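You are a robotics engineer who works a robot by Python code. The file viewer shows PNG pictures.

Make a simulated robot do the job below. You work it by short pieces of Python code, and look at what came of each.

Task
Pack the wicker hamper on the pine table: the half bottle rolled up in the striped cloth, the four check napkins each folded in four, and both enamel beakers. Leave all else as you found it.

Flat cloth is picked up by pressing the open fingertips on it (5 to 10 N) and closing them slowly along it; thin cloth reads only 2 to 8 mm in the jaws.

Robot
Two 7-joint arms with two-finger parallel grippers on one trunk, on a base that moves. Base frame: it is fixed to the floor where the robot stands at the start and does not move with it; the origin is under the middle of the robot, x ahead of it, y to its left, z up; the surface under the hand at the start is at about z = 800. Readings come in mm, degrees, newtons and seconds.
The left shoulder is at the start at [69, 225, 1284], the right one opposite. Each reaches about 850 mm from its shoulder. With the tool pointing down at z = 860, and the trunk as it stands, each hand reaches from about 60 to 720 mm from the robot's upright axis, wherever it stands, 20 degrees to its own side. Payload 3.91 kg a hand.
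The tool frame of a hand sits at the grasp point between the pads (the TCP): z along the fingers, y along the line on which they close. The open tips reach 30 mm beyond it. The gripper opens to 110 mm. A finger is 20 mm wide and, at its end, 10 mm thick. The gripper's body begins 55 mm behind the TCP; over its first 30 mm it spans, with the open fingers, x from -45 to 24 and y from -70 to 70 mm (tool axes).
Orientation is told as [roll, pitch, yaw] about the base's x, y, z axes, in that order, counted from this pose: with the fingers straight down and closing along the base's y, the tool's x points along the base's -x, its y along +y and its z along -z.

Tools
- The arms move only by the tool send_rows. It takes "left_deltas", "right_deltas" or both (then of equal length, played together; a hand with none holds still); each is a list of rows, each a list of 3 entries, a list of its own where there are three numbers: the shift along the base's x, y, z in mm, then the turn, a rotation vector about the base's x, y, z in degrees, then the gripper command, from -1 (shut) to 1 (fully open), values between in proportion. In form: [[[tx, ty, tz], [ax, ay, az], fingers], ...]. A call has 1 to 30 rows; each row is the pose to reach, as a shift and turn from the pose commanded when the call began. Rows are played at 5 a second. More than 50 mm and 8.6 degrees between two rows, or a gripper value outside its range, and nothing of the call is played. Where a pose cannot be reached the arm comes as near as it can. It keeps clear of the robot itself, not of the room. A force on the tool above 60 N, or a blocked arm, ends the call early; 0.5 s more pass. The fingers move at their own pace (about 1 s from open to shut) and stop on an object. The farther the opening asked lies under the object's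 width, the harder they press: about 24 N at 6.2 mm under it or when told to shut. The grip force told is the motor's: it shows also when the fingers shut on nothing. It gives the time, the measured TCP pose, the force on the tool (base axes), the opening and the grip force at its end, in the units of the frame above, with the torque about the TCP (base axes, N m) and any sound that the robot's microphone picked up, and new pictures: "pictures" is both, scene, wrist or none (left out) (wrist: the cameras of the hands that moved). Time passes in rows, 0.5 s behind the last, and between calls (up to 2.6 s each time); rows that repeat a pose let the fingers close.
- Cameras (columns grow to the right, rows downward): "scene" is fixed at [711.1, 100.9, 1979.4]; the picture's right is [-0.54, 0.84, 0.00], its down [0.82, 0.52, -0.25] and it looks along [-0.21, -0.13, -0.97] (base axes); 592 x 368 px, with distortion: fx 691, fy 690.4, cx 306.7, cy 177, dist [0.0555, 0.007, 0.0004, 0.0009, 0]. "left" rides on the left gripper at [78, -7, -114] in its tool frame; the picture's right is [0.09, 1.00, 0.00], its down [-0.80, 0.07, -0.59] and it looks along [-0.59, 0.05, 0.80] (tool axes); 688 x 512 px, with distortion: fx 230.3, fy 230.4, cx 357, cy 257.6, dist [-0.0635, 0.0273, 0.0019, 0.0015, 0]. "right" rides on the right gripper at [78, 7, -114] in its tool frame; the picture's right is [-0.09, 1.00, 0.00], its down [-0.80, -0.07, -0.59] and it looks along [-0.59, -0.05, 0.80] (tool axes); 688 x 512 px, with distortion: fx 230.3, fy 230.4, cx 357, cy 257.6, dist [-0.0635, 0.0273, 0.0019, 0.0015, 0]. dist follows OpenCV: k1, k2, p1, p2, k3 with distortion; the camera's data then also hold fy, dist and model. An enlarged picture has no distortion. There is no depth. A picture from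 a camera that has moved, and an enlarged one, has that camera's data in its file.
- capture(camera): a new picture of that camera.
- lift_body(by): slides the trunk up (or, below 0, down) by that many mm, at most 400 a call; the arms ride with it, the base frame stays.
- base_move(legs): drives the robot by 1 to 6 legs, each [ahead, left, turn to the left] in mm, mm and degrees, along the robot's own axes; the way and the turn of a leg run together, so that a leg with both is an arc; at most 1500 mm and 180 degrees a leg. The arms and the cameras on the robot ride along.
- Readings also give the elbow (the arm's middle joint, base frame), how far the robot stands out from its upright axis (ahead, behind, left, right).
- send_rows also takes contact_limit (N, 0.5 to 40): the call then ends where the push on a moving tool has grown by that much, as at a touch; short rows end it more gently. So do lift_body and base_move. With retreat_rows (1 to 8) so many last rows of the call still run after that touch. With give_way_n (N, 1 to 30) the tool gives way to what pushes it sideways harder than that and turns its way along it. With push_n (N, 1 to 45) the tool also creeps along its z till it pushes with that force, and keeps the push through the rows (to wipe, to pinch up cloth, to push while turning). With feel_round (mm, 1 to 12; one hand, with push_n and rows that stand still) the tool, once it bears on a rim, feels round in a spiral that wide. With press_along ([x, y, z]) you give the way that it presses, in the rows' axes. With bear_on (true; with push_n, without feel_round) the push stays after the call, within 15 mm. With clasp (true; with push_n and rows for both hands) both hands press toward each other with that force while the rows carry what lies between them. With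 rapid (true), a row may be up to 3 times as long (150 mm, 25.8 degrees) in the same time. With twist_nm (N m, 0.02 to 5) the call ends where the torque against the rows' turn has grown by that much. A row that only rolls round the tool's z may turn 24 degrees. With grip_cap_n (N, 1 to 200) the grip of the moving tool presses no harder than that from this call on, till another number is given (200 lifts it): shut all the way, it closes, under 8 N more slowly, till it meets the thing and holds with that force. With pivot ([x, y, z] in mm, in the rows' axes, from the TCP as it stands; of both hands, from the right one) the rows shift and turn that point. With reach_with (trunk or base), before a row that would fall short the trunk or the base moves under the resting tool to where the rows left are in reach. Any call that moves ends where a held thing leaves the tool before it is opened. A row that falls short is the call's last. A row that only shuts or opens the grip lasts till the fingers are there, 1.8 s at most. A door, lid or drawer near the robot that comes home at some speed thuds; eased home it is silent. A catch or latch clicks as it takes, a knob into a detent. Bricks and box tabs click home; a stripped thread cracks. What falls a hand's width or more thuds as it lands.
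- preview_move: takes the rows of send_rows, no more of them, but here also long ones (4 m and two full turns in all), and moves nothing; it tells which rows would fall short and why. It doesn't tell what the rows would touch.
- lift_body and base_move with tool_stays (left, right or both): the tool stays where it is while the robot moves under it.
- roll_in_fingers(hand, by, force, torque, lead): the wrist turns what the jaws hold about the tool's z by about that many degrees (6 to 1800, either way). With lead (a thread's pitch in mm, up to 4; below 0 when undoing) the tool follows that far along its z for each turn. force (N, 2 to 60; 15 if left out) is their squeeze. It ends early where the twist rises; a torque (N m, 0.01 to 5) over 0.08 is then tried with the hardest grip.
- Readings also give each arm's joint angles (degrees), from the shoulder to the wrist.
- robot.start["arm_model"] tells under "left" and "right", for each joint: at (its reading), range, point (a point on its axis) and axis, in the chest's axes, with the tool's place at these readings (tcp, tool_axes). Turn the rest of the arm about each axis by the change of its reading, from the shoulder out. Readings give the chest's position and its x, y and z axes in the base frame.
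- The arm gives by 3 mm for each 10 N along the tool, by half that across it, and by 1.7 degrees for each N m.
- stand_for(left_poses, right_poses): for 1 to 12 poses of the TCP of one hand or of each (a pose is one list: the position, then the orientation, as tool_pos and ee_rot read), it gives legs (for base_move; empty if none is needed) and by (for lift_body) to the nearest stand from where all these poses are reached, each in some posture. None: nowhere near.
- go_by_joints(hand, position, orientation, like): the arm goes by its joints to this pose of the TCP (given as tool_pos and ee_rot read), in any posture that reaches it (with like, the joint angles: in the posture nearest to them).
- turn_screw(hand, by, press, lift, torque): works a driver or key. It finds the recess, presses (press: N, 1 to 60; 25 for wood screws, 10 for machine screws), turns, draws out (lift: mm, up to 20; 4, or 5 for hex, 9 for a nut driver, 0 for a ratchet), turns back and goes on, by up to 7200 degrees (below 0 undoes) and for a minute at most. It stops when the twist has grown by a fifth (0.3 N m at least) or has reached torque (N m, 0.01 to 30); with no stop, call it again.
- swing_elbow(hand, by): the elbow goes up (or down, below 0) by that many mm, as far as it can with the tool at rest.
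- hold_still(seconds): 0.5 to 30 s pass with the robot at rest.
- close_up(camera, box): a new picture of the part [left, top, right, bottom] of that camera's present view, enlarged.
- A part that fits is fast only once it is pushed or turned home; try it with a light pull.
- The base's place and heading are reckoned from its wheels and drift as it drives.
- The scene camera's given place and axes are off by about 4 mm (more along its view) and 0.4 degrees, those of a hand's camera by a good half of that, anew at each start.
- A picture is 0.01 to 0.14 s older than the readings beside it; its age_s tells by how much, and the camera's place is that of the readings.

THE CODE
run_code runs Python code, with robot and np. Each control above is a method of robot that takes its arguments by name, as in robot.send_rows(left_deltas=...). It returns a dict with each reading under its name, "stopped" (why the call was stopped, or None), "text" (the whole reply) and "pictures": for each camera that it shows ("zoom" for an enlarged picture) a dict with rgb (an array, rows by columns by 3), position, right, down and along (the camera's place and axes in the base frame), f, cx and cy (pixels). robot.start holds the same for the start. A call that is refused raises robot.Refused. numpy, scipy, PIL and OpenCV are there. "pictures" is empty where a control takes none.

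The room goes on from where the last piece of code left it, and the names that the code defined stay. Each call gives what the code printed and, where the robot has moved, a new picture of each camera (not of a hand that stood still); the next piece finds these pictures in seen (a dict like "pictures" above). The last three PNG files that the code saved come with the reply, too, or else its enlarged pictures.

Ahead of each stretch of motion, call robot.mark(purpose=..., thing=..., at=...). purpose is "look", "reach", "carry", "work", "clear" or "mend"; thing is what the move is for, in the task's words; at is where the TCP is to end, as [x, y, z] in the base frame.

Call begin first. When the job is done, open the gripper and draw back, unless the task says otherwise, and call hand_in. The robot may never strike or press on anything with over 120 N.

Request:
begin()

```text
The code runs in /workdir/runs/start0.
time_s: 0.0
left_tool_pos: [498.0, 114.6, 1083.7]
left_ee_rot: [0.0, 0.1, 0.0]
left_force: [0.0, 0.0, 0.0]
left_ft_torque: [0.0, 0.0, 0.0]
left_opening: 110.0
left_gripper_force: 0.0
left_joint angles: [116.5, 26.7, -114.0, 96.2, -76.0, 22.1, 157.3]
left_elbow: [320.0, 343.0, 1401.0]
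right_tool_pos: [425.6, -201.8, 1089.9]
right_ee_rot: [0.0, -0.1, 0.0]
right_force: [0.0, 0.0, 0.0]
right_ft_torque: [0.0, 0.0, 0.0]
right_opening: 110.0
right_gripper_force: 0.1
right_joint angles: [-41.5, 139.9, 44.6, 119.6, -63.8, 25.4, 160.9]
right_elbow: [238.0, -407.0, 1454.0]
trunk travel left (down, up): [-779.0, 161.0]
robot x, y, heading: [-0.3, -0.2, -0.0]
stands out: [550.0, 260.0, 420.0, 490.0]
chest position: [3.6, -1.8, 1284.4]
chest axes: [[1.0, 0.0005, -0.0032], [-0.0004, 1.0, 0.0013], [0.0032, -0.0013, 1.0]]
at 0 s; pictures: scene, right, left
```

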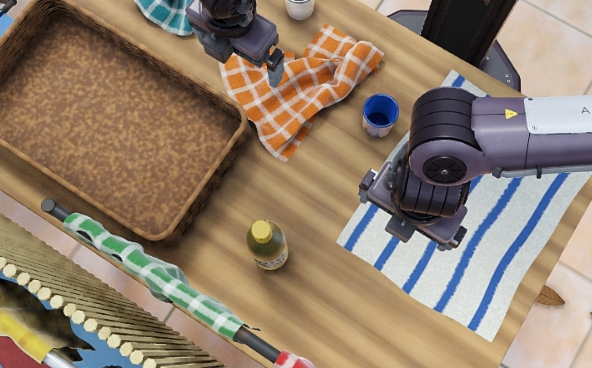

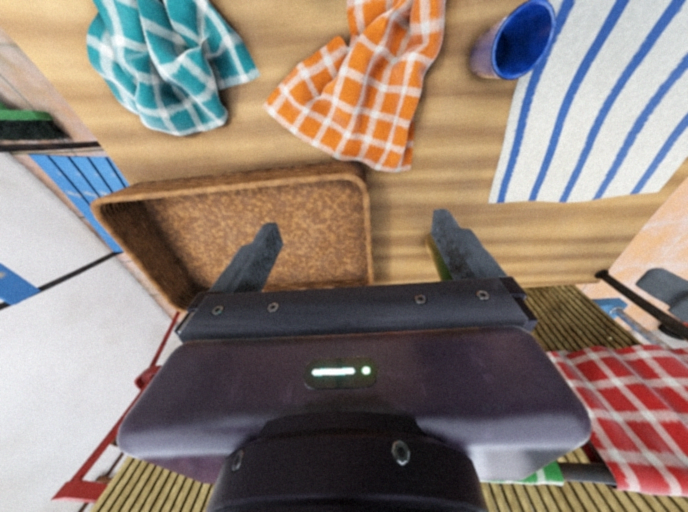

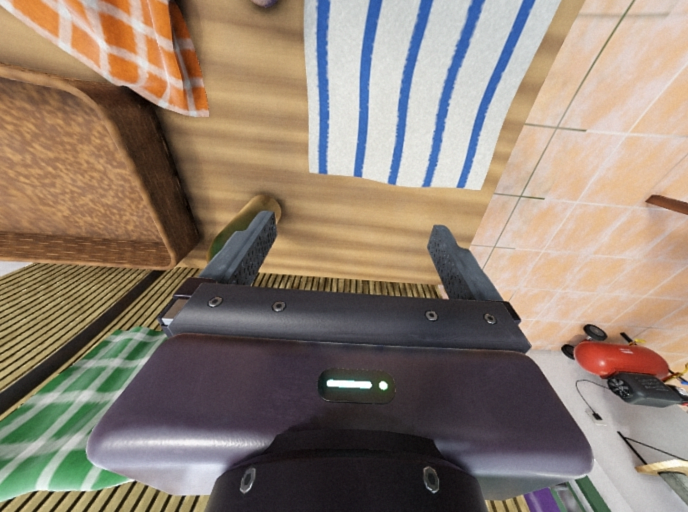

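```python
import numpy as np, cv2, json
from PIL import Image
print(robot.start.keys())
for k,v in robot.start.items():
    if k not in ('pictures',):
        print(k, str(v)[:1500])
P=robot.start['pictures']
for k in P:
    print(k, {a:(b if a!='rgb' else b.shape) for a,b in P[k].items()})
def save(img,name,s=2):
    im=Image.fromarray(img)
    im=im.resize((int(im.width*s),int(im.height*s)),Image.LANCZOS)
    im.save(name)
for k in P: save(P[k]['rgb'],f'{k}0.png',2.5 if k=='scene' else 2)
```

```text
dict_keys(['stopped', 'text', 'time_s', 'left_tool_pos', 'left_ee_rot', 'left_force', 'left_ft_torque', 'left_opening', 'left_gripper_force', 'left_joint angles', 'left_elbow', 'right_tool_pos', 'right_ee_rot', 'right_force', 'right_ft_torque', 'right_opening', 'right_gripper_force', 'right_joint angles', 'right_elbow', 'trunk travel left (down, up)', 'robot x, y, heading', 'stands out', 'chest position', 'chest axes', 'pictures', 'arm_model'])
stopped None
text time_s: 0.0
left_tool_pos: [498.0, 114.6, 1083.7]
left_ee_rot: [0.0, 0.1, 0.0]
left_force: [0.0, 0.0, 0.0]
left_ft_torque: [0.0, 0.0, 0.0]
left_opening: 110.0
left_gripper_force: 0.0
left_joint angles: [116.5, 26.7, -114.0, 96.2, -76.0, 22.1, 157.3]
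left_elbow: [320.0, 343.0, 1401.0]
right_tool_pos: [425.6, -201.8, 1089.9]
right_ee_rot: [0.0, -0.1, 0.0]
right_force: [0.0, 0.0, 0.0]
right_ft_torque: [0.0, 0.0, 0.0]
right_opening: 110.0
right_gripper_force: 0.1
right_joint angles: [-41.5, 139.9, 44.6, 119.6, -63.8, 25.4, 160.9]
right_elbow: [238.0, -407.0, 1454.0]
trunk travel left (down, up): [-779.0, 161.0]
robot x, y, heading: [-0.3, -0.2, -0.0]
stands out: [550.0, 260.0, 420.0, 490.0]
chest position: [3.6, -1.8, 1284.4]
chest axes: [[1.0, 0.0005, -0.0032], [-0.0004, 1.0, 0.0013], [0.0032, -0.0013, 1.0]]
time_s 0.0
left_tool_pos [498.0, 114.6, 1083.7]
left_ee_rot [0.0, 0.1, 0.0]
left_force [0.0, 0.0, 0.0]
left_ft_torque [0.0, 0.0, 0.0]
left_opening 110.0
left_gripper_force 0.0
left_joint angles [116.5, 26.7, -114.0, 96.2, -76.0, 22.1, 157.3]
left_elbow [320.0, 343.0, 1401.0]
right_tool_pos [425.6, -201.8, 1089.9]
right_ee_rot [0.0, -0.1, 0.0]
right_force [0.0, 0.0, 0.0]
right_ft_torque [0.0, 0.0, 0.0]
right_opening 110.0
right_gripper_force 0.1
right_joint angles [-41.5, 139.9, 44.6, 119.6, -63.8, 25.4, 160.9]
right_elbow [238.0, -407.0, 1454.0]
trunk travel left (down, up) [-779.0, 161.0]
robot x, y, heading [-0.3, -0.2, -0.0]
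stands out [550.0, 260.0, 420.0, 490.0]
chest position [3.6, -1.8, 1284.4]
chest axes [[1.0, 0.0005, -0.0032], [-0.0004, 1.0, 0.0013], [0.0032, -0.0013, 1.0]]
arm_model {'left': {'at': [116.52, 26.7, -113.97, 96.23, -75.97, 22.11, 157.28], 'range': [[-66.0, 170.0], [-23.0, 147.0], [-147.0, 147.0], [2.0, 144.0], [-84.0, 84.0], [-115.0, 115.0], [-172.0, 172.0]], 'point': [[65.9, 156.7, 0.1], [65.9, 226.7, 0.0], [137.7, 267.2, 36.1], [316.3, 345.3, 116.7], [464.3, 107.2, 61.7], [490.7, 117.9, -7.7], [491.0, 117.7, -62.7]], 'axis': [[0.0, -1.0, 0.0013], [-0.4494, 0.0012, 0.8933], [-0.7981, -0.4498, -0.4009], [0.2476, 0.3617, -0.8988], [-0.853, -0.3585, -0.3793], [-0.3857, 0.9226, -0.0046], [-0.0047, 0.0031, 1.0]], 'slides': [False, False, False, False, False, False, False], 'tcp': [491.6, 117.3, -197.7], 'tool_axes': [[-1.0, 0.0006, -0.0047], [0.0006, 1.0, -0.003], [0.0047, -0.0031, -1.0]]}, 'right': {'at': [-41.45, 139.93, 44.62, 119.55, -63.8, 25.44, 160.92], 'range': [[-66.0, 170.0], [-23.0, 147.0], [-147.0, 147.0], [2.0, 144.0], [-84.0, 84.0], [-115.0, 115.0], [-172.0, 172.0]], 'point': [[65.9, -153.3, 0.5], [65.9, -223.3, 0.6], [111.3, -281.2, 52.4], [234.0, -405.5, 170.8], [386.6, -187.8, 66.3], [417.6, -198.5, -1.2], [418.0, -198.7, -56.2]], 'axis': [[0.0, -1.0, 0.0013], [-0.7516, 0.0009, 0.6596], [0.5047, -0.643, 0.576], [-0.2257, 0.5457, 0.807], [0.85, -0.2943, 0.4368], [0.3274, 0.9449, -0.0003], [0.0075, -0.0029, -1.0]], 'slides': [False, False, False, False, False, False, False], 'tcp': [419.0, -199.1, -191.2], 'tool_axes': [[-1.0, 0.0004, -0.0075], [0.0005, 1.0, -0.0029], [0.0075, -0.0029, -1.0]]}}
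scene {'position': array([ 711.1,  100.9, 1979.4]), 'right': array([-0.5381,  0.8429,  0.    ]), 'down': array([ 0.8167,  0.5214, -0.2471]), 'along': array([-0.2083, -0.133 , -0.969 ]), 'f': 691.0, 'cx': 306.7, 'cy': 177.0, 'fy': 690.4, 'dist': array([0.0555, 0.007 , 0.0004, 0.0009, 0.    ]), 'model': 'radial', 'age_s': 0.064, 'rgb': (368, 592, 3)}
right {'position': array([ 347.8, -195.8, 1203.8]), 'right': array([ 8.560e-02,  9.963e-01, -9.000e-04]), 'down': array([ 0.8007, -0.0683,  0.5952]), 'along': array([ 0.5929, -0.0518, -0.8036]), 'f': 230.3, 'cx': 357.0, 'cy': 257.6, 'fy': 230.4, 'dist': array([-0.0635,  0.0273,  0.0019,  0.0015,  0.    ]), 'model': 'radial', 'age_s': 0.046, 'rgb': (512, 688, 3)}
left {'position': array([ 420. ,  107.9, 1198.4]), 'right': array([-0.0904,  0.9959, -0.0011]), 'down': array([0.8021, 0.0734, 0.5927]), 'along': array([ 0.5905,  0.0527, -0.8054]), 'f': 230.3, 'cx': 357.0, 'cy': 257.6, 'fy': 230.4, 'dist': array([-0.0635,  0.0273,  0.0019,  0.0015,  0.    ]), 'model': 'radial', 'age_s': 0.032, 'rgb': (512, 688, 3)}
at 0 s; pictures: scene0.png, right0.png, left0.png
```

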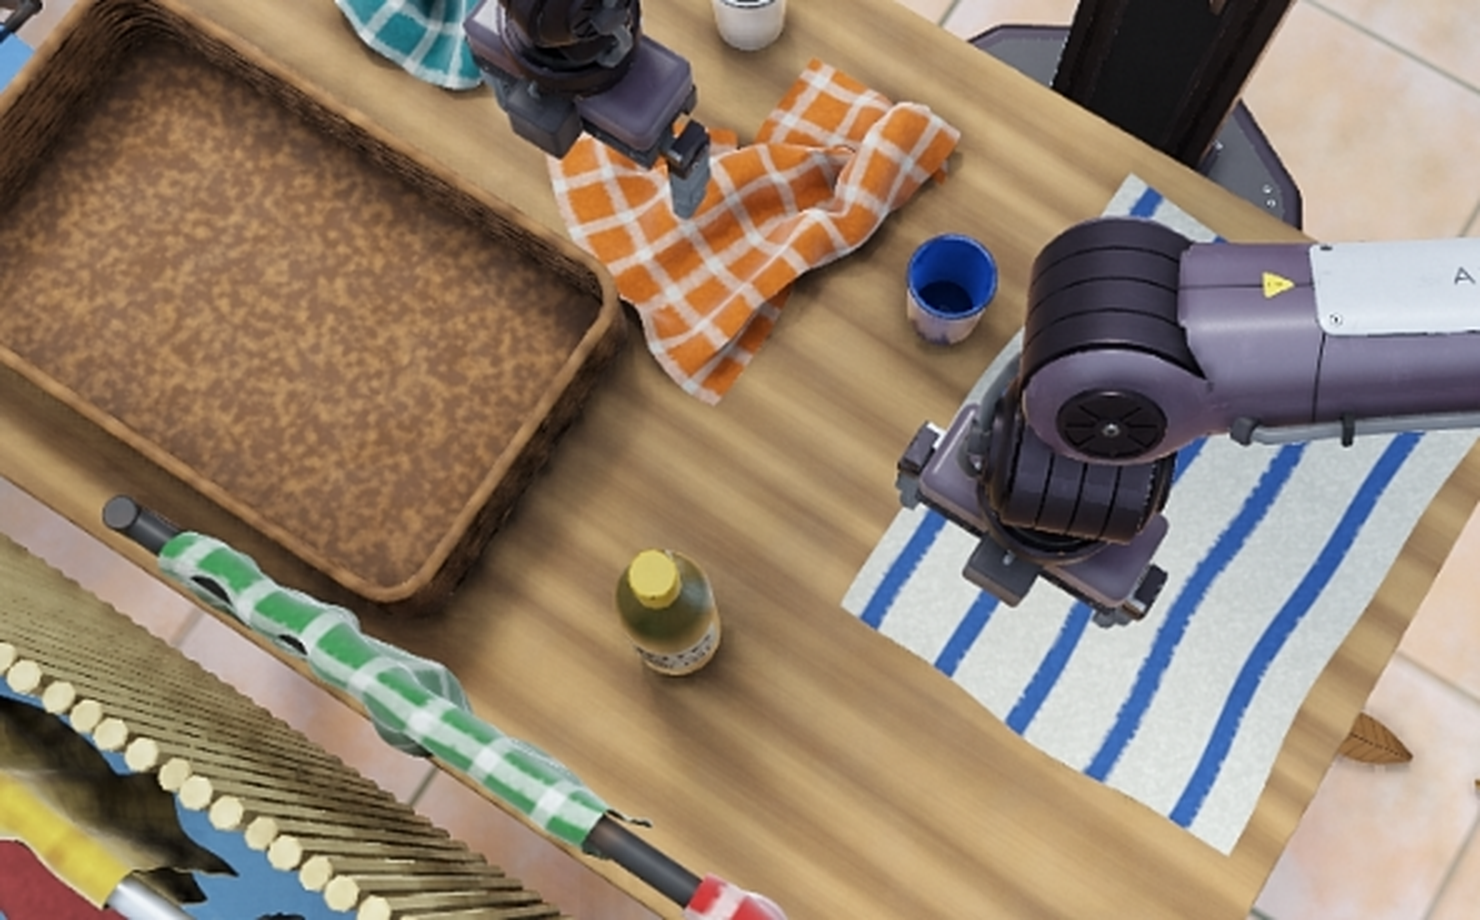

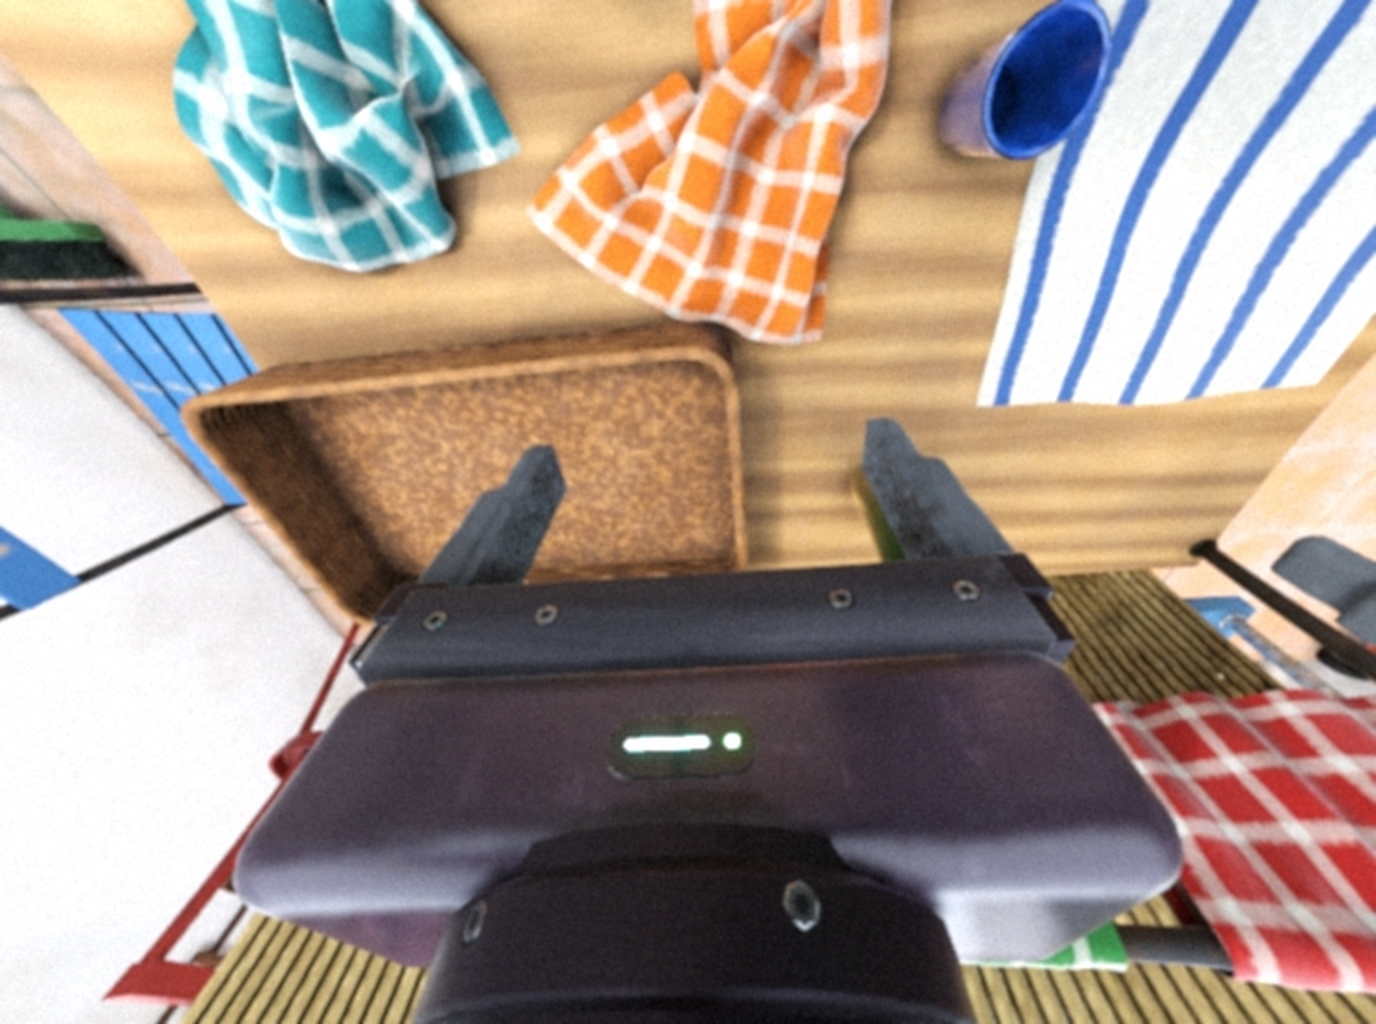

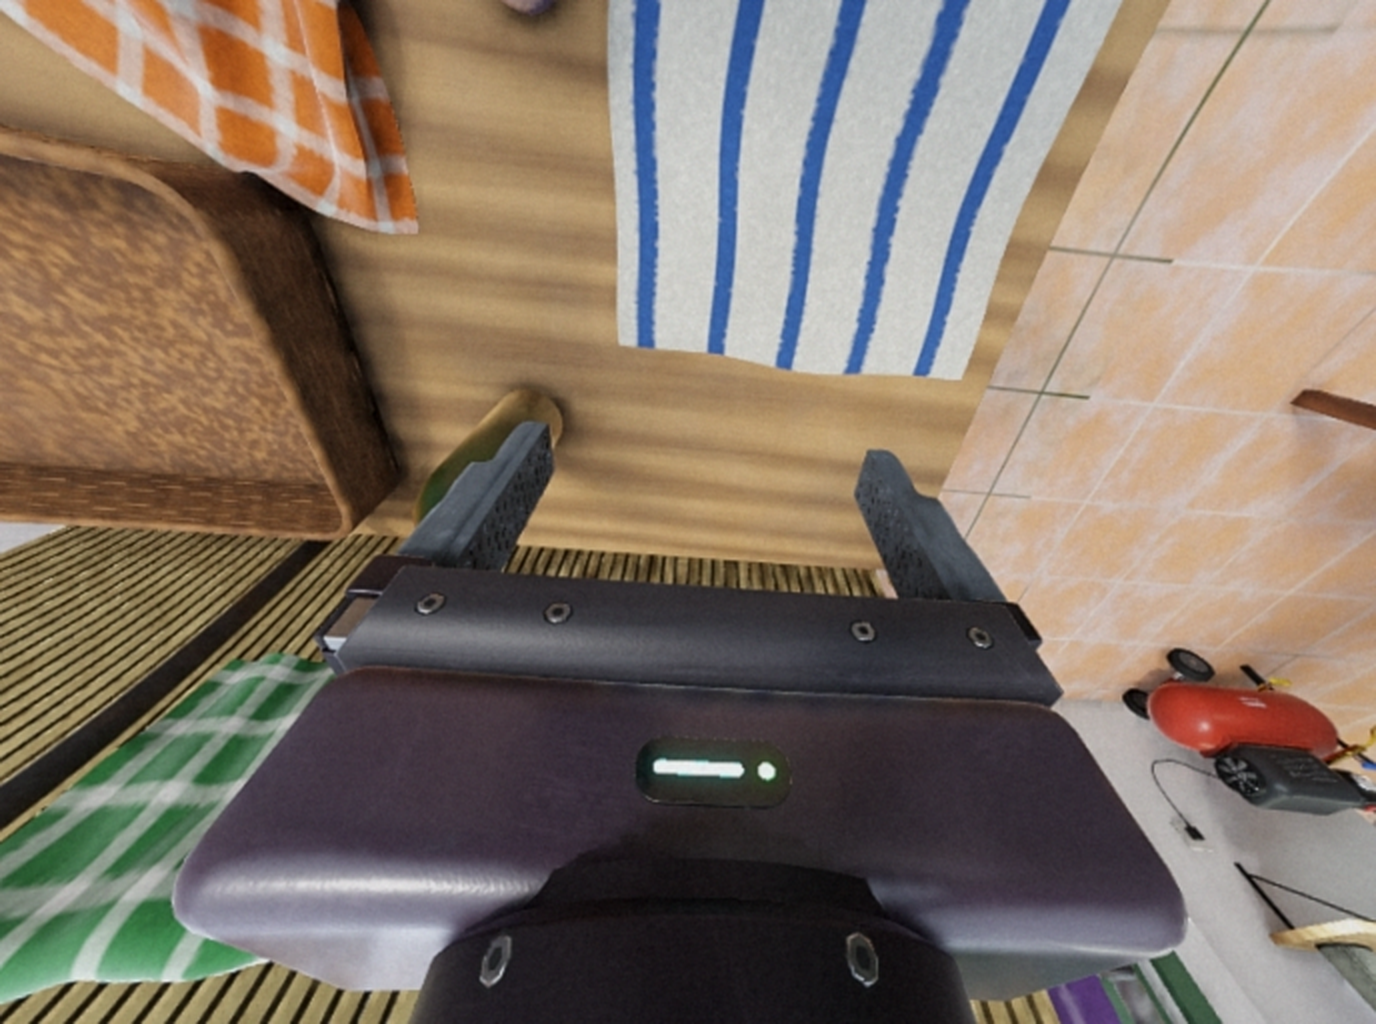

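```python
from scipy.spatial.transform import Rotation as Rot
from PIL import ImageDraw
def camK(c):
    K=np.array([[c['f'],0,c['cx']],[0,c.get('fy',c['f']),c['cy']],[0,0,1.]])
    d=np.array(c['dist'],float) if c.get('dist') is not None else np.zeros(5)
    R=np.array([c['right'],c['down'],c['along']],float)
    return K,d,R,np.array(c['position'],float)
def ray(c,u,v):
    K,d,R,p=camK(c)
    n=cv2.undistortPointsIter(np.array([[[u,v]]],float),K,d,None,None,(cv2.TERM_CRITERIA_COUNT|cv2.TERM_CRITERIA_EPS,100,1e-9))[0,0]
    r=R.T@np.array([n[0],n[1],1.]); return p,r/np.linalg.norm(r)
def onz(c,u,v,z=800):
    p,r=ray(c,u,v); return p+r*(z-p[2])/r[2]
def onx(c,u,v,x):
    p,r=ray(c,u,v); return p+r*(x-p[0])/r[0]
def ony(c,u,v,y):
    p,r=ray(c,u,v); return p+r*(y-p[1])/r[1]
def proj(c,X):
    K,d,R,p=camK(c)
    X=np.atleast_2d(np.array(X,float)); Y=(X-p)@R.T
    x=Y[:,0]/Y[:,2]; y=Y[:,1]/Y[:,2]; r2=x*x+y*y
    f=1+d[0]*r2+d[1]*r2**2+d[4]*r2**3
    xd=x*f+2*d[2]*x*y+d[3]*(r2+2*x*x); yd=y*f+d[2]*(r2+2*y*y)+2*d[3]*x*y
    uv=np.stack([K[0,0]*xd+K[0,2],K[1,1]*yd+K[1,2]],1)
    uv[Y[:,2]<=1]=-1e4
    return uv
def tri(*obs):
    A=np.zeros((3,3));b=np.zeros(3);rs=[]
    for c,u,v in obs:
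        p,r=ray(c,u,v);M=np.eye(3)-np.outer(r,r);A+=M;b+=M@p;rs.append((p,M))
    X=np.linalg.solve(A,b)
    return X,[round(float(np.linalg.norm(M@(X-p))),1) for p,M in rs]
def ortho(c,name,xr=(150,950),yr=(-750,550),z=800,s=1.1,grid=50,marks=None):
    # picture: up = +x, left = +y
    H=int((xr[1]-xr[0])*s);W=int((yr[1]-yr[0])*s)
    xs=xr[1]-(np.arange(H)+.5)/s; ys=yr[1]-(np.arange(W)+.5)/s
    XX,YY=np.meshgrid(xs,ys,indexing='ij')
    uv=proj(c,np.stack([XX.ravel(),YY.ravel(),np.full(XX.size,z)],1)).astype(np.float32)
    img=cv2.remap(c['rgb'],uv[:,0].reshape(H,W),uv[:,1].reshape(H,W),cv2.INTER_CUBIC)
    im=Image.fromarray(img);dr=ImageDraw.Draw(im,'RGBA')
    if grid:
        for x in range(int(np.ceil(xr[0]/grid)*grid),int(xr[1])+1,grid):
            v=(xr[1]-x)*s;dr.line([(0,v),(W,v)],fill=(255,255,255,60));dr.text((2,v-11),str(x),fill=(255,255,0,255))
        for y in range(int(np.ceil(yr[0]/grid)*grid),int(yr[1])+1,grid):
            u=(yr[1]-y)*s;dr.line([(u,0),(u,H)],fill=(255,255,255,60));dr.text((u+2,2),str(y),fill=(255,255,0,255))
    for m in (marks or []):
        u=(yr[1]-m[1])*s;v=(xr[1]-m[0])*s;dr.ellipse([u-4,v-4,u+4,v+4],outline=(255,0,255,255),width=2)
    if name: im.save(name)
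    return np.array(im)
for k in P: ortho(P[k],f'o_{k}.png')
```

```text
at 0 s; pictures: o_scene.png, o_right.png, o_left.png
```

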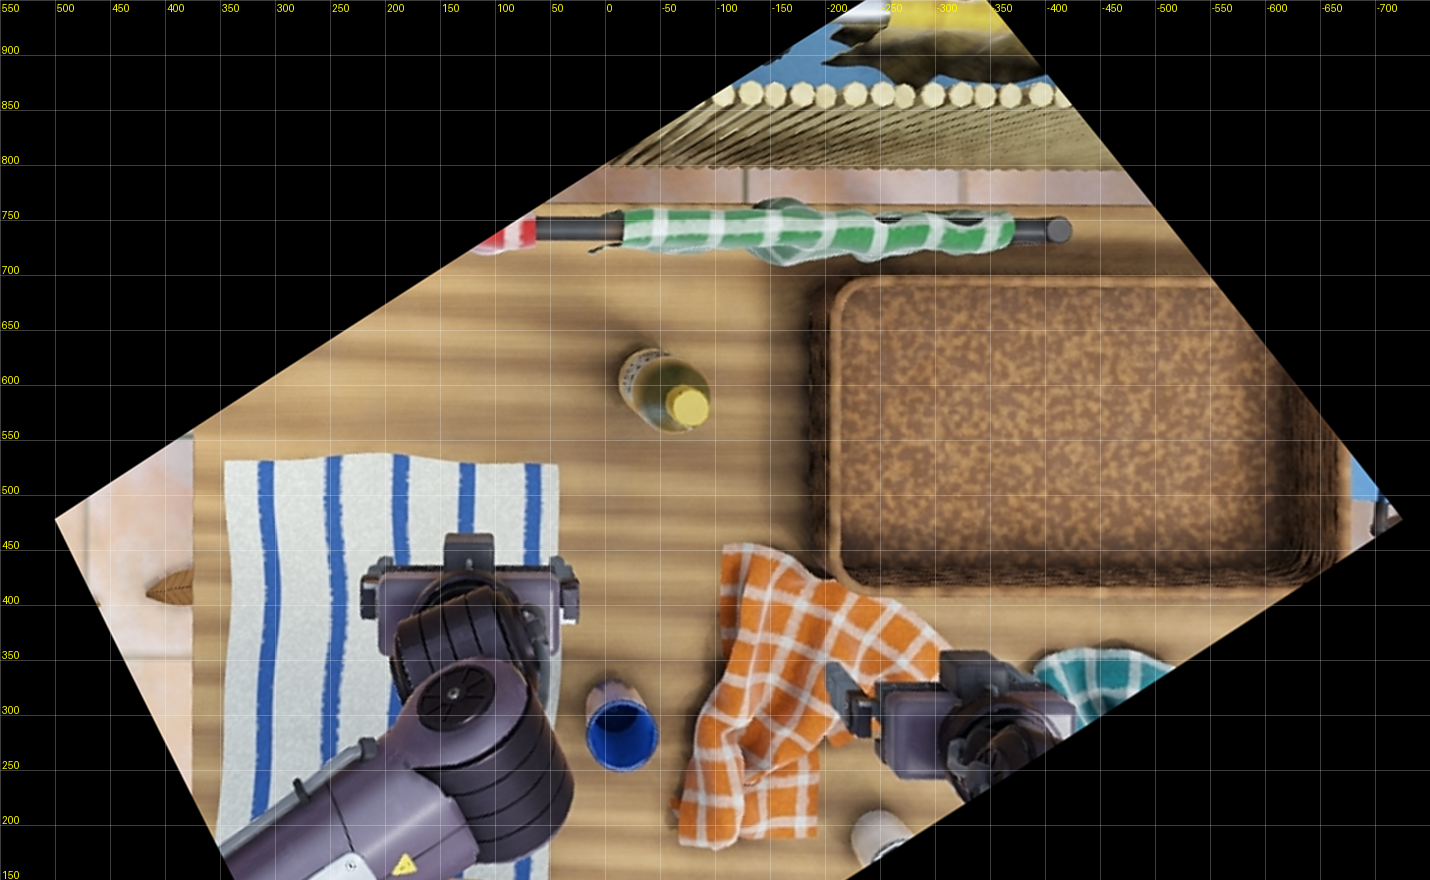

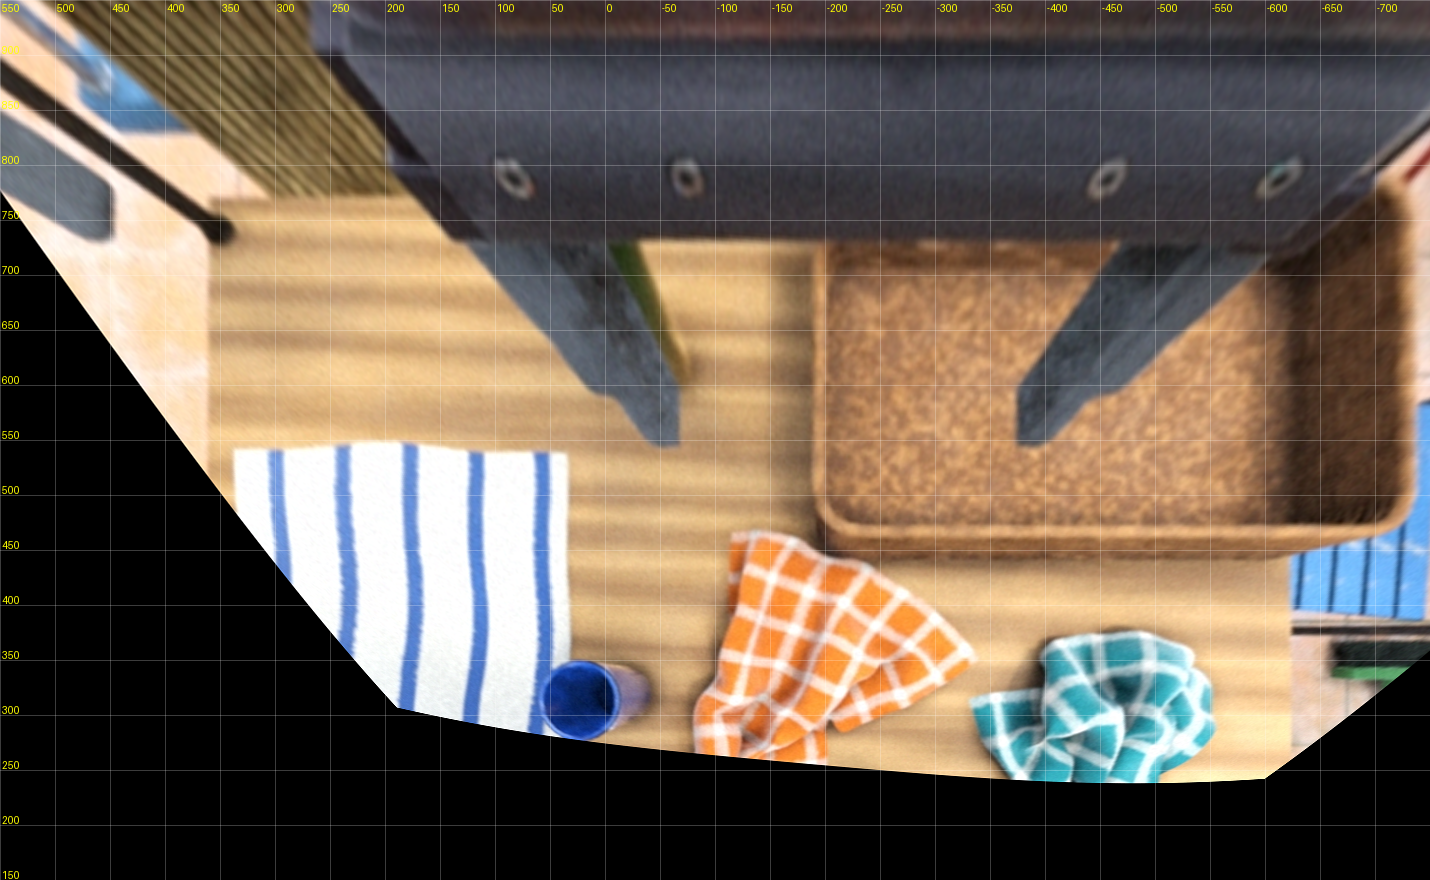

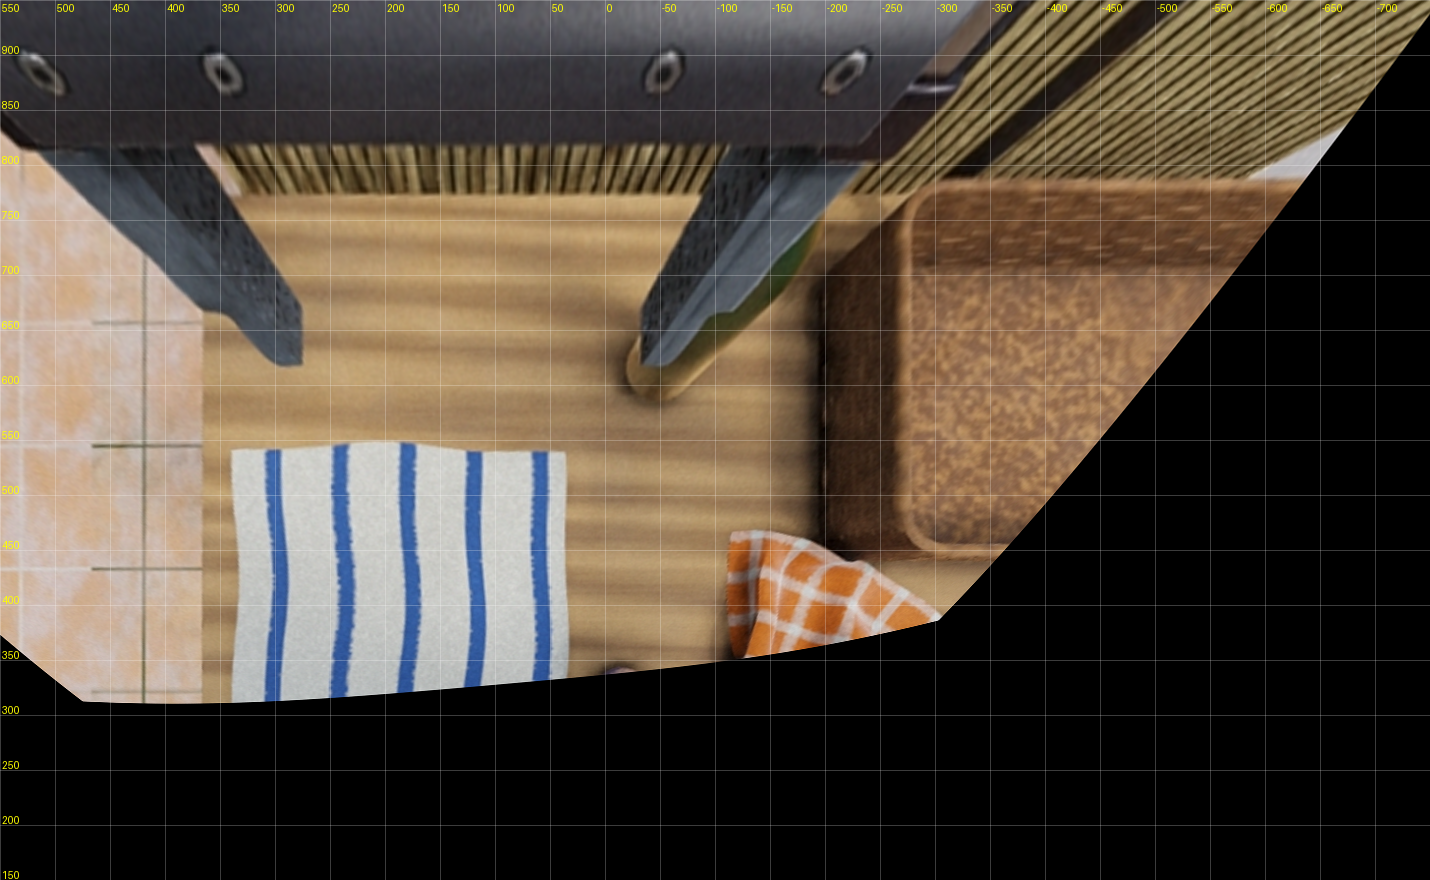

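```python
def zoom(cam,box,name=None):
    r=robot.close_up(camera=cam,box=list(map(int,box)))
    z=r['pictures']['zoom']
    if name: Image.fromarray(z['rgb']).save(name)
    return z
z1=zoom('scene',[225,200,315,290],'z1.png')
print({a:(b if a!='rgb' else b.shape) for a,b in z1.items()})
z2=zoom('scene',[200,0,420,170],'z2.png')
z3=zoom('scene',[30,180,330,368],'z3.png')
```

```text
{'position': array([ 711.1,  100.9, 1979.4]), 'right': array([-0.5381,  0.8429,  0.    ]), 'down': array([ 0.8167,  0.5214, -0.2471]), 'along': array([-0.2083, -0.133 , -0.969 ]), 'f': 2869.0, 'cx': 448.2, 'cy': -95.6, 'age_s': 0.064, 'rgb': (373, 592, 3)}
at 0 s; pictures: z1.png, z2.png, z3.png
```

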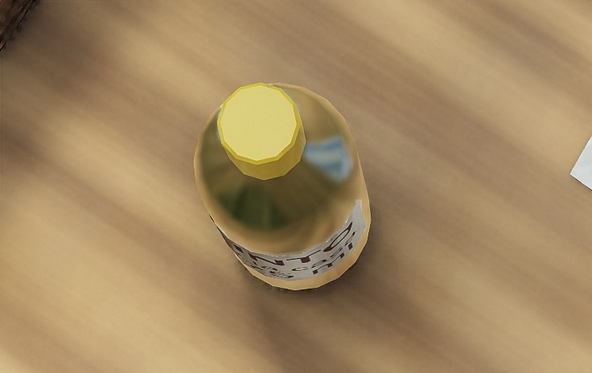

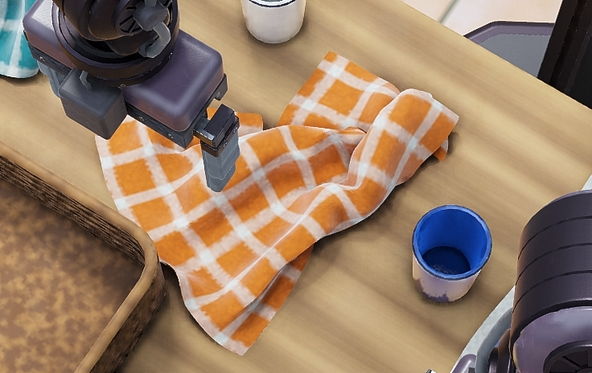

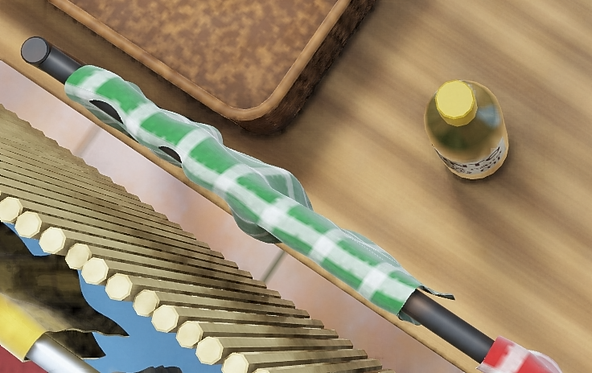

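```python
zl=zoom('left',[0,280,240,512],'z1.png')
zr=zoom('right',[470,250,688,512],'z2.png')
zr2=zoom('right',[60,0,330,170],'z3.png')
S=P['scene'];L=P['left'];Rr=P['right']
pairs=[((843/2.5,605/2.5),(620/2,345/2),(978/2,406/2)),((1230/2.5,855/2.5),(963/2,379/2),(1318/2,384/2)),((716/2.5,405/2.5),(417/2,233/2),(820/2,340/2))]
for s,l,r in pairs:
    f=lambda q:(q[0]-.3,q[1]-.3)
    print(onz(S,*f(s)).round(1),onz(L,*f(l)).round(1),onz(Rr,*f(r)).round(1),tri((L,*f(l)),(Rr,*f(r))))
```

```text
[526.5  44.6 800. ] [539.3  37.2 800. ] [538.1  36.3 800. ] (array([539.26360093,  37.09898246, 798.63934392]), [0.5, 0.5])
[529.8 346.8 800. ] [540.  341.4 800. ] [541.5 338.6 800. ] (array([542.15548006, 343.39980914, 796.40508614]), [1.0, 1.0])
[ 453.6 -106.8  800. ] [ 466.4 -115.9  800. ] [ 466.1 -115.7  800. ] (array([ 466.21799834, -115.73192318,  800.20257207]), [0.1, 0.1])
at 0 s; pictures: z1.png, z2.png, z3.png
```

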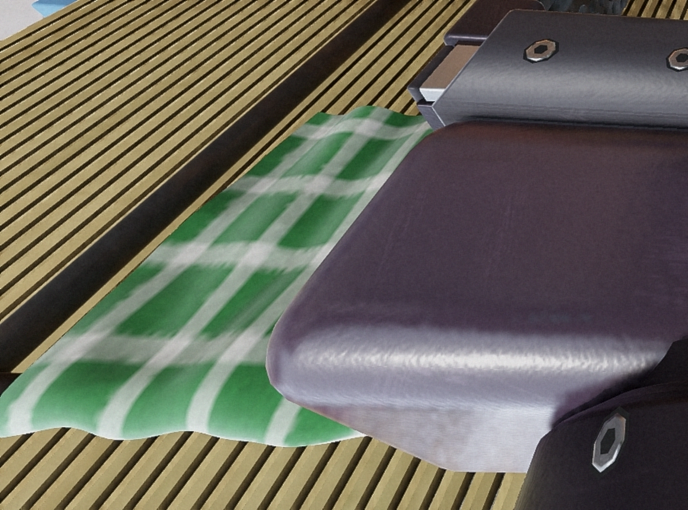

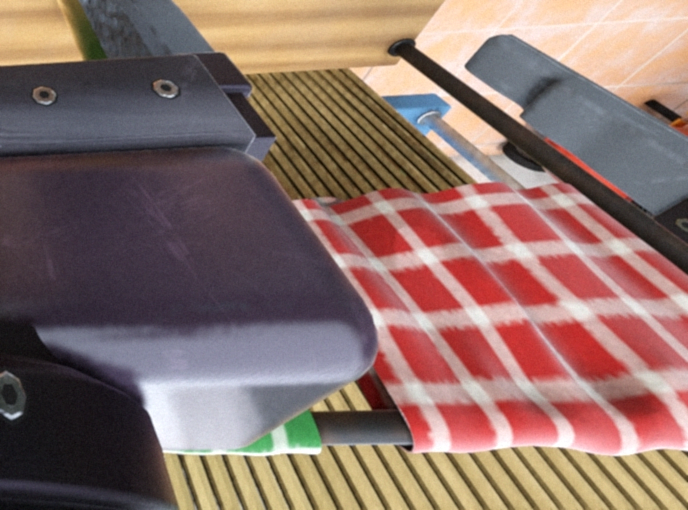

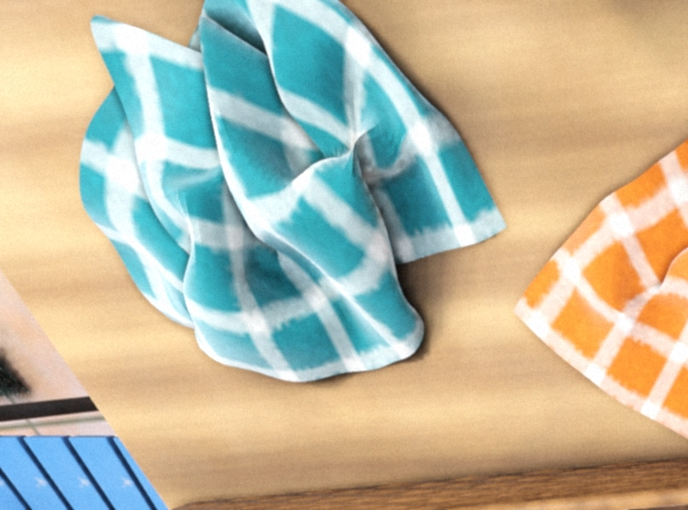

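```python
from scipy.optimize import least_squares
f_=lambda q:(q[0]-.3,q[1]-.3)
CAL=[(f_(s),(onz(L,*f_(l))+onz(Rr,*f_(r)))/2) for s,l,r in pairs]
def fixS(c,prm=None):
    prm=SPRM if prm is None else prm
    c=dict(c);Rm=Rot.from_rotvec(np.radians(prm[:3])).as_matrix()
    for k in('right','down','along'): c[k]=Rm@np.array(c[k])
    c['position']=np.array(c['position'])+prm[3:6]
    return c
def fitS():
    def res(p):
        c=fixS(S,p)
        return np.concatenate([(proj(c,X)[0]-np.array(uv))/0.6 for uv,X in CAL]+[p[:3]/0.4,p[3:]/np.array([4,4,6])])
    return least_squares(res,np.zeros(6)).x
SPRM=fitS();print(SPRM)
Sf=fixS(S)
# rail: green's left end, red's right end
print('green left end',tri((Sf,597/2.5,835/2.5),(zr,318,432)))
print('red right end',tri((Sf,700/2.5,898/2.5),(zr,410,428)))
print('left post base',onz(zr,401,46))
# hamper rim corners
print('rim near-left',tri((Sf,607/2.5,288/2.5),(Rr,722/2,360/2),(L,178/2,200/2)))
print('rim far-left',tri((Sf,398/2.5,597/2.5),(L,345/2,533/2)))
print('rim near-right',tri((Sf,128/2.5,-10/2.5),(Rr,190/2,408/2)))
z1f=fixS(z1)
print('bottle cap', [onz(z1f,259,122,z).round(1) for z in (1000,1020,1030,1040)])
print('bottle base near', onz(L,525/2,386/2), onz(L,565/2,415/2), onz(z1f,305,290),onz(z1f,371,222))
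ortho(Sf,'o1.png',xr=(50,850),yr=(-700,450),z=800,s=1.2);
ortho(Sf,'o2.png',xr=(50,850),yr=(-700,450),z=890,s=1.2);
ortho(Sf,'o3.png',xr=(550,850),yr=(-400,450),z=1200,s=1.6);
```

```text
[-0.26121902 -0.47114512  0.25292616  2.63290725 -1.41435151  4.61492917]
green left end (array([ 744.01965677,   17.78091623, 1139.05961494]), [2.7, 2.7])
red right end (array([ 742.02601968,   73.77874687, 1138.04910896]), [1.6, 1.6])
left post base [739.90535281 351.38610638 800.        ]
rim near-left (array([ 453.51758217, -202.85181117,  880.25950375]), [3.9, 3.9, 0.9])
rim far-left (array([ 700.5761058 , -201.69580059,  883.8117146 ]), [0.6, 0.6])
rim near-right (array([ 450.92530327, -615.77702085,  874.99107485]), [1.5, 1.5])
bottle cap [array([ 612.1,  -53.9, 1000. ]), array([ 614.1,  -50.8, 1020. ]), array([ 615.2,  -49.2, 1030. ]), array([ 616.2,  -47.7, 1040. ])]
bottle base near [583.21370092 -49.24923975 800.        ] [608.86073744 -15.36571566 800.        ] [639.35673054 -30.29597558 800.        ] [601.14947478 -22.80206654 800.        ]
at 0 s; pictures: o1.png, o2.png, o3.png
```

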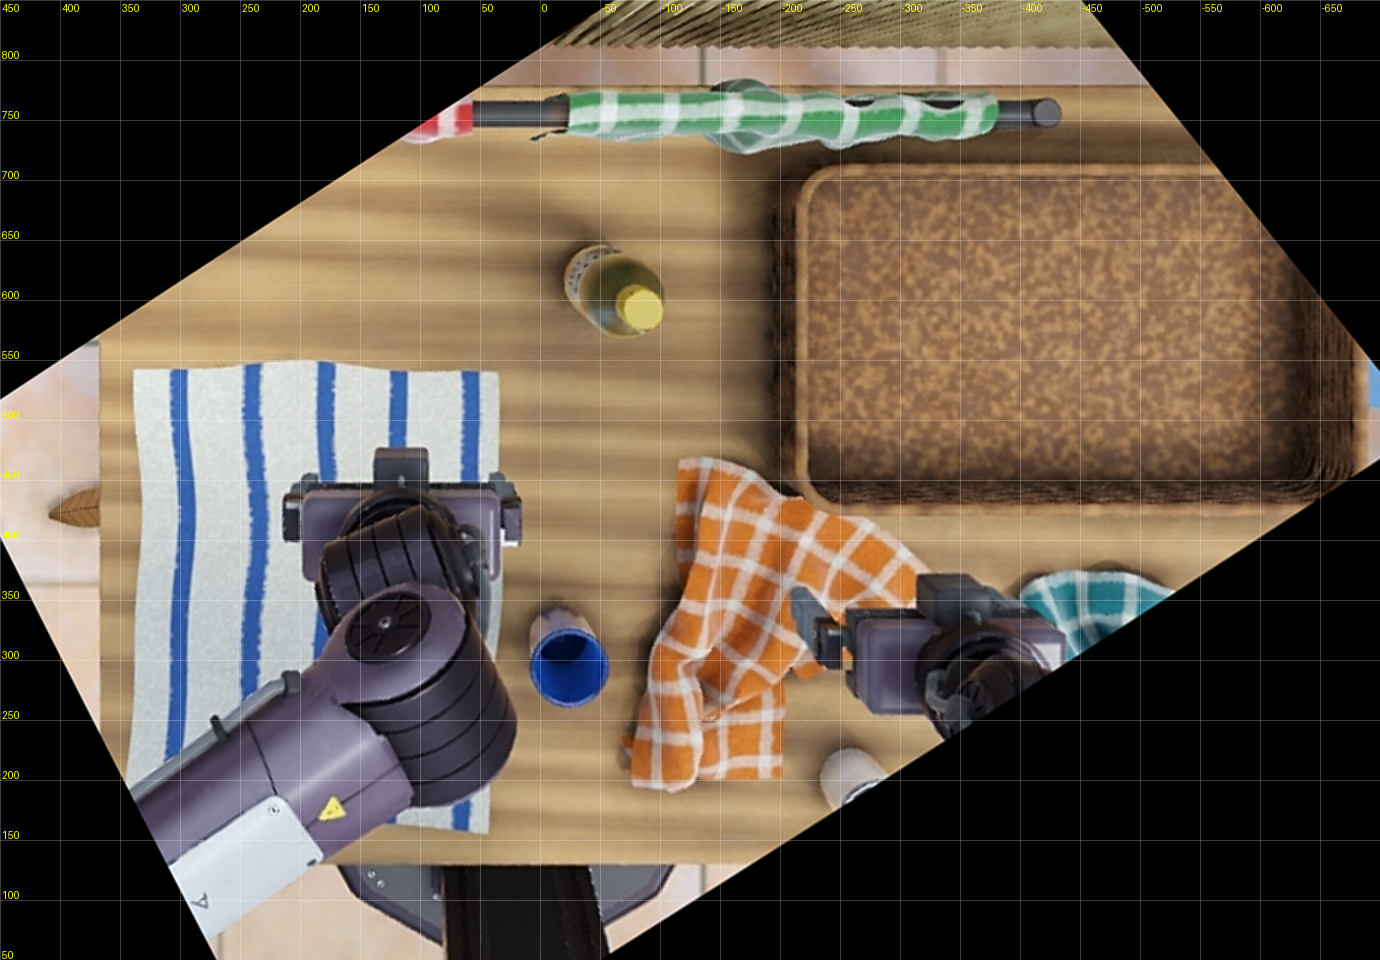

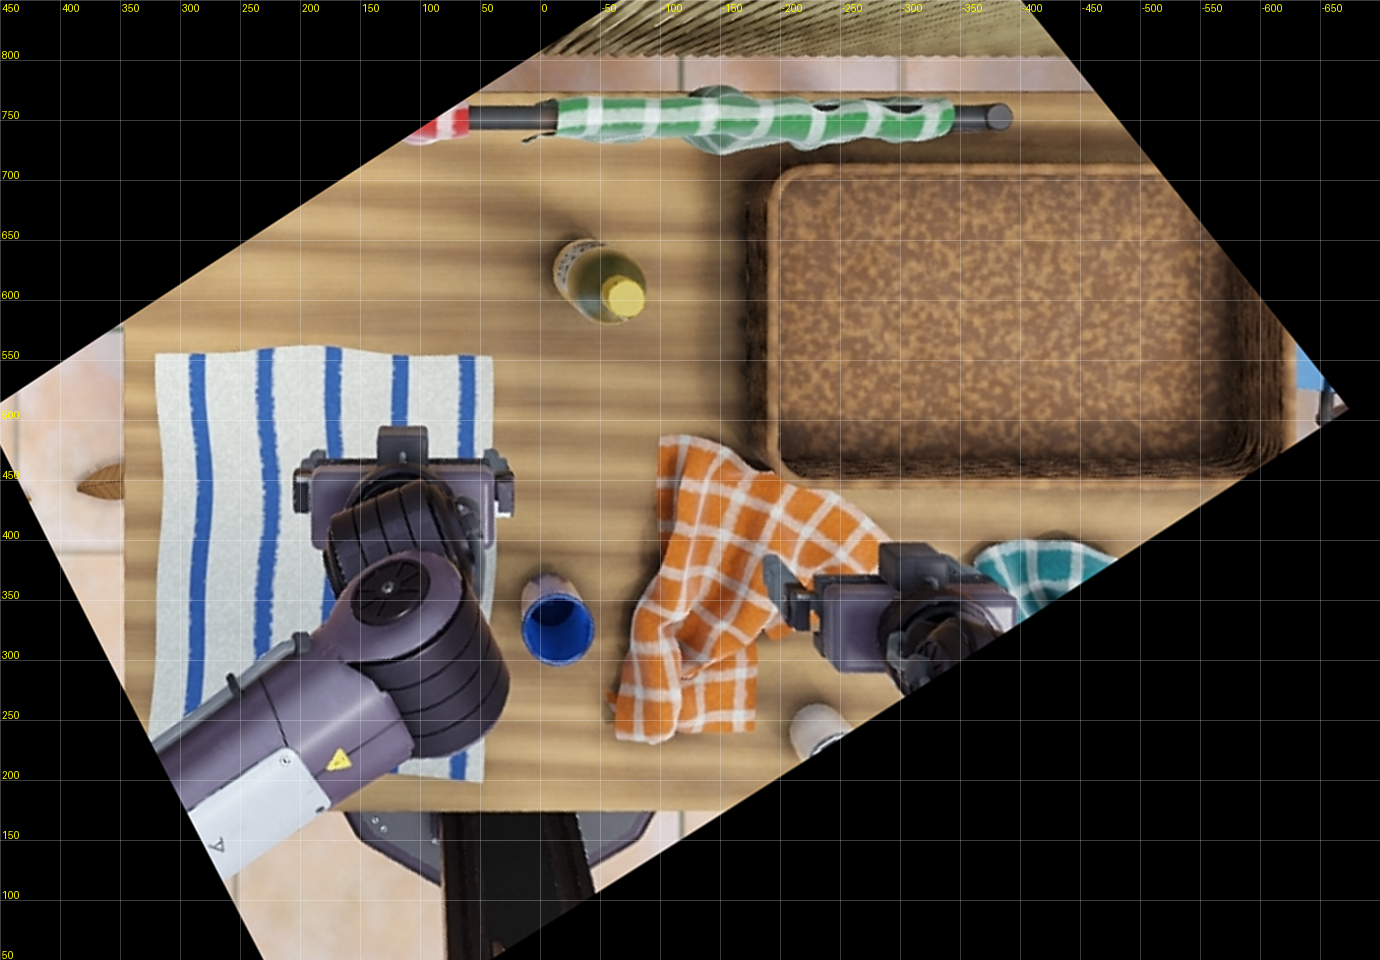

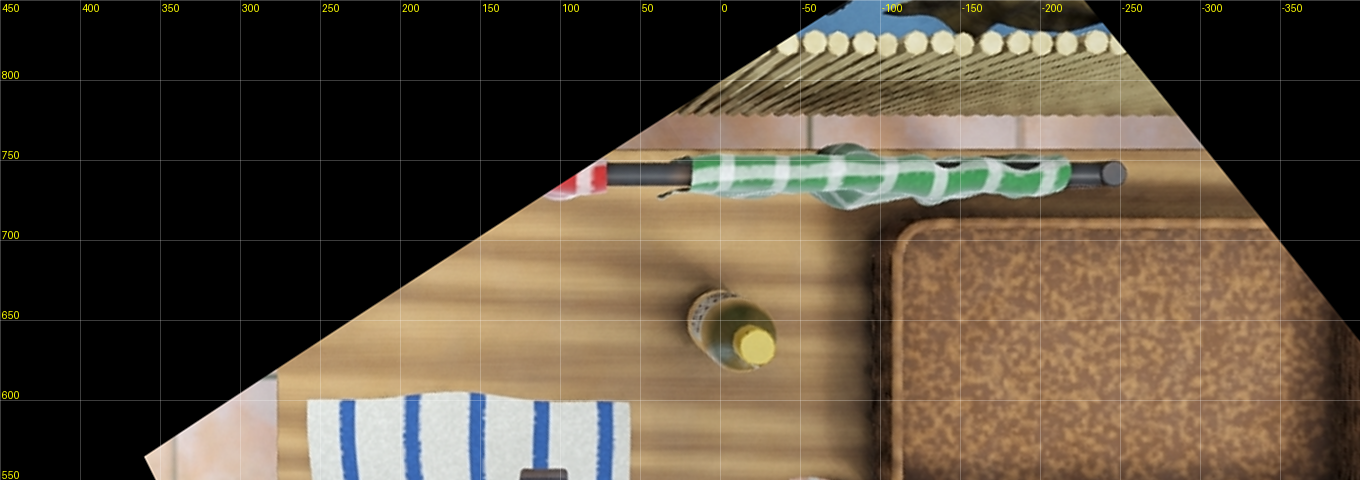

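```python
def orthox(c,name,x=733,yr=(-320,420),zr=(880,1200),s=1.8,grid=50):
    H=int((zr[1]-zr[0])*s);W=int((yr[1]-yr[0])*s)
    zs=zr[1]-(np.arange(H)+.5)/s; ys=yr[1]-(np.arange(W)+.5)/s
    ZZ,YY=np.meshgrid(zs,ys,indexing='ij')
    uv=proj(c,np.stack([np.full(ZZ.size,x),YY.ravel(),ZZ.ravel()],1)).astype(np.float32)
    img=cv2.remap(c['rgb'],uv[:,0].reshape(H,W),uv[:,1].reshape(H,W),cv2.INTER_CUBIC)
    im=Image.fromarray(img);dr=ImageDraw.Draw(im,'RGBA')
    for z in range(int(np.ceil(zr[0]/grid)*grid),int(zr[1])+1,grid):
        v=(zr[1]-z)*s;dr.line([(0,v),(W,v)],fill=(255,255,255,60));dr.text((2,v-11),str(z),fill=(255,255,0,255))
    for y in range(int(np.ceil(yr[0]/grid)*grid),int(yr[1])+1,grid):
        u=(yr[1]-y)*s;dr.line([(u,0),(u,H)],fill=(255,255,255,60));dr.text((u+2,2),str(y),fill=(255,255,0,255))
    if name: im.save(name)
    return np.array(im)
zr4=zoom('right',[540,330,688,512])
a=orthox(L,None);b=orthox(Rr,None)
Image.fromarray(np.vstack([a,b])).save('o1.png')

R0=Rot.from_matrix(np.diag([-1.,1,-1]))
def E(r,p,y): return Rot.from_euler('xyz',[r,p,y],degrees=True)*R0
def toE(R): return (R*R0.inv()).as_euler('xyz',degrees=True)
ST={k:v for k,v in robot.start.items()}
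def upd(r):
    for k,v in r.items():
        if k not in('pictures',): ST[k]=v
    return r
def cur(h): return np.array(ST[h+'_tool_pos'],float),E(*ST[h+'_ee_rot'])
AM=robot.start['arm_model']
def fk(h,q,chest=None):
    m=AM[h];pts=[np.array(p,float) for p in m['point']]+[np.array(m['tcp'],float)]
    axs=[np.array(a,float) for a in m['axis']];T=np.array(m['tool_axes'],float).T
    for i in range(7):
        Rm=Rot.from_rotvec(axs[i]/np.linalg.norm(axs[i])*np.radians(q[i]-m['at'][i])).as_matrix()
        for j in range(i+1,8): pts[j]=pts[i]+Rm@(pts[j]-pts[i])
        for j in range(i+1,7): axs[j]=Rm@axs[j]
        T=Rm@T
    C=np.array(ST['chest axes'],float).T;c=np.array(ST['chest position'] if chest is None else chest,float)
    return np.array([c+C@p for p in pts]),C@T
def ik(h,pos,R,q0=None,chest=None,w=0.02):
    q0=np.array(ST[h+'_joint angles'] if q0 is None else q0,float);rg=np.array(AM[h]['range'])
    def res(q):
        p,T=fk(h,q,chest)
        return np.concatenate([p[7]-pos,np.degrees((Rot.from_matrix(T)*R.inv()).as_rotvec())*3,w*(q-q0)])
    s=least_squares(res,np.clip(q0,rg[:,0]+1.1,rg[:,1]-1.1),bounds=(rg[:,0]+1,rg[:,1]-1))
    r=res(s.x);return s.x,np.linalg.norm(r[:3]),np.linalg.norm(r[3:6])/3
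print(fk('left',ST['left_joint angles'])[0].round(0))
q=np.array(ST['left_joint angles']);q[3]=2
p,_=fk('left',q);print(np.linalg.norm(p[5]-p[1]))
```

```text
[[  69.  155. 1284.]
 [  69.  225. 1284.]
 [ 141.  265. 1320.]
 [ 320.  344. 1400.]
 [ 468.  106. 1345.]
 [ 494.  117. 1275.]
 [ 494.  116. 1220.]
 [ 495.  116. 1085.]]
608.1012709296642
at 0 s; pictures: o1.png
```

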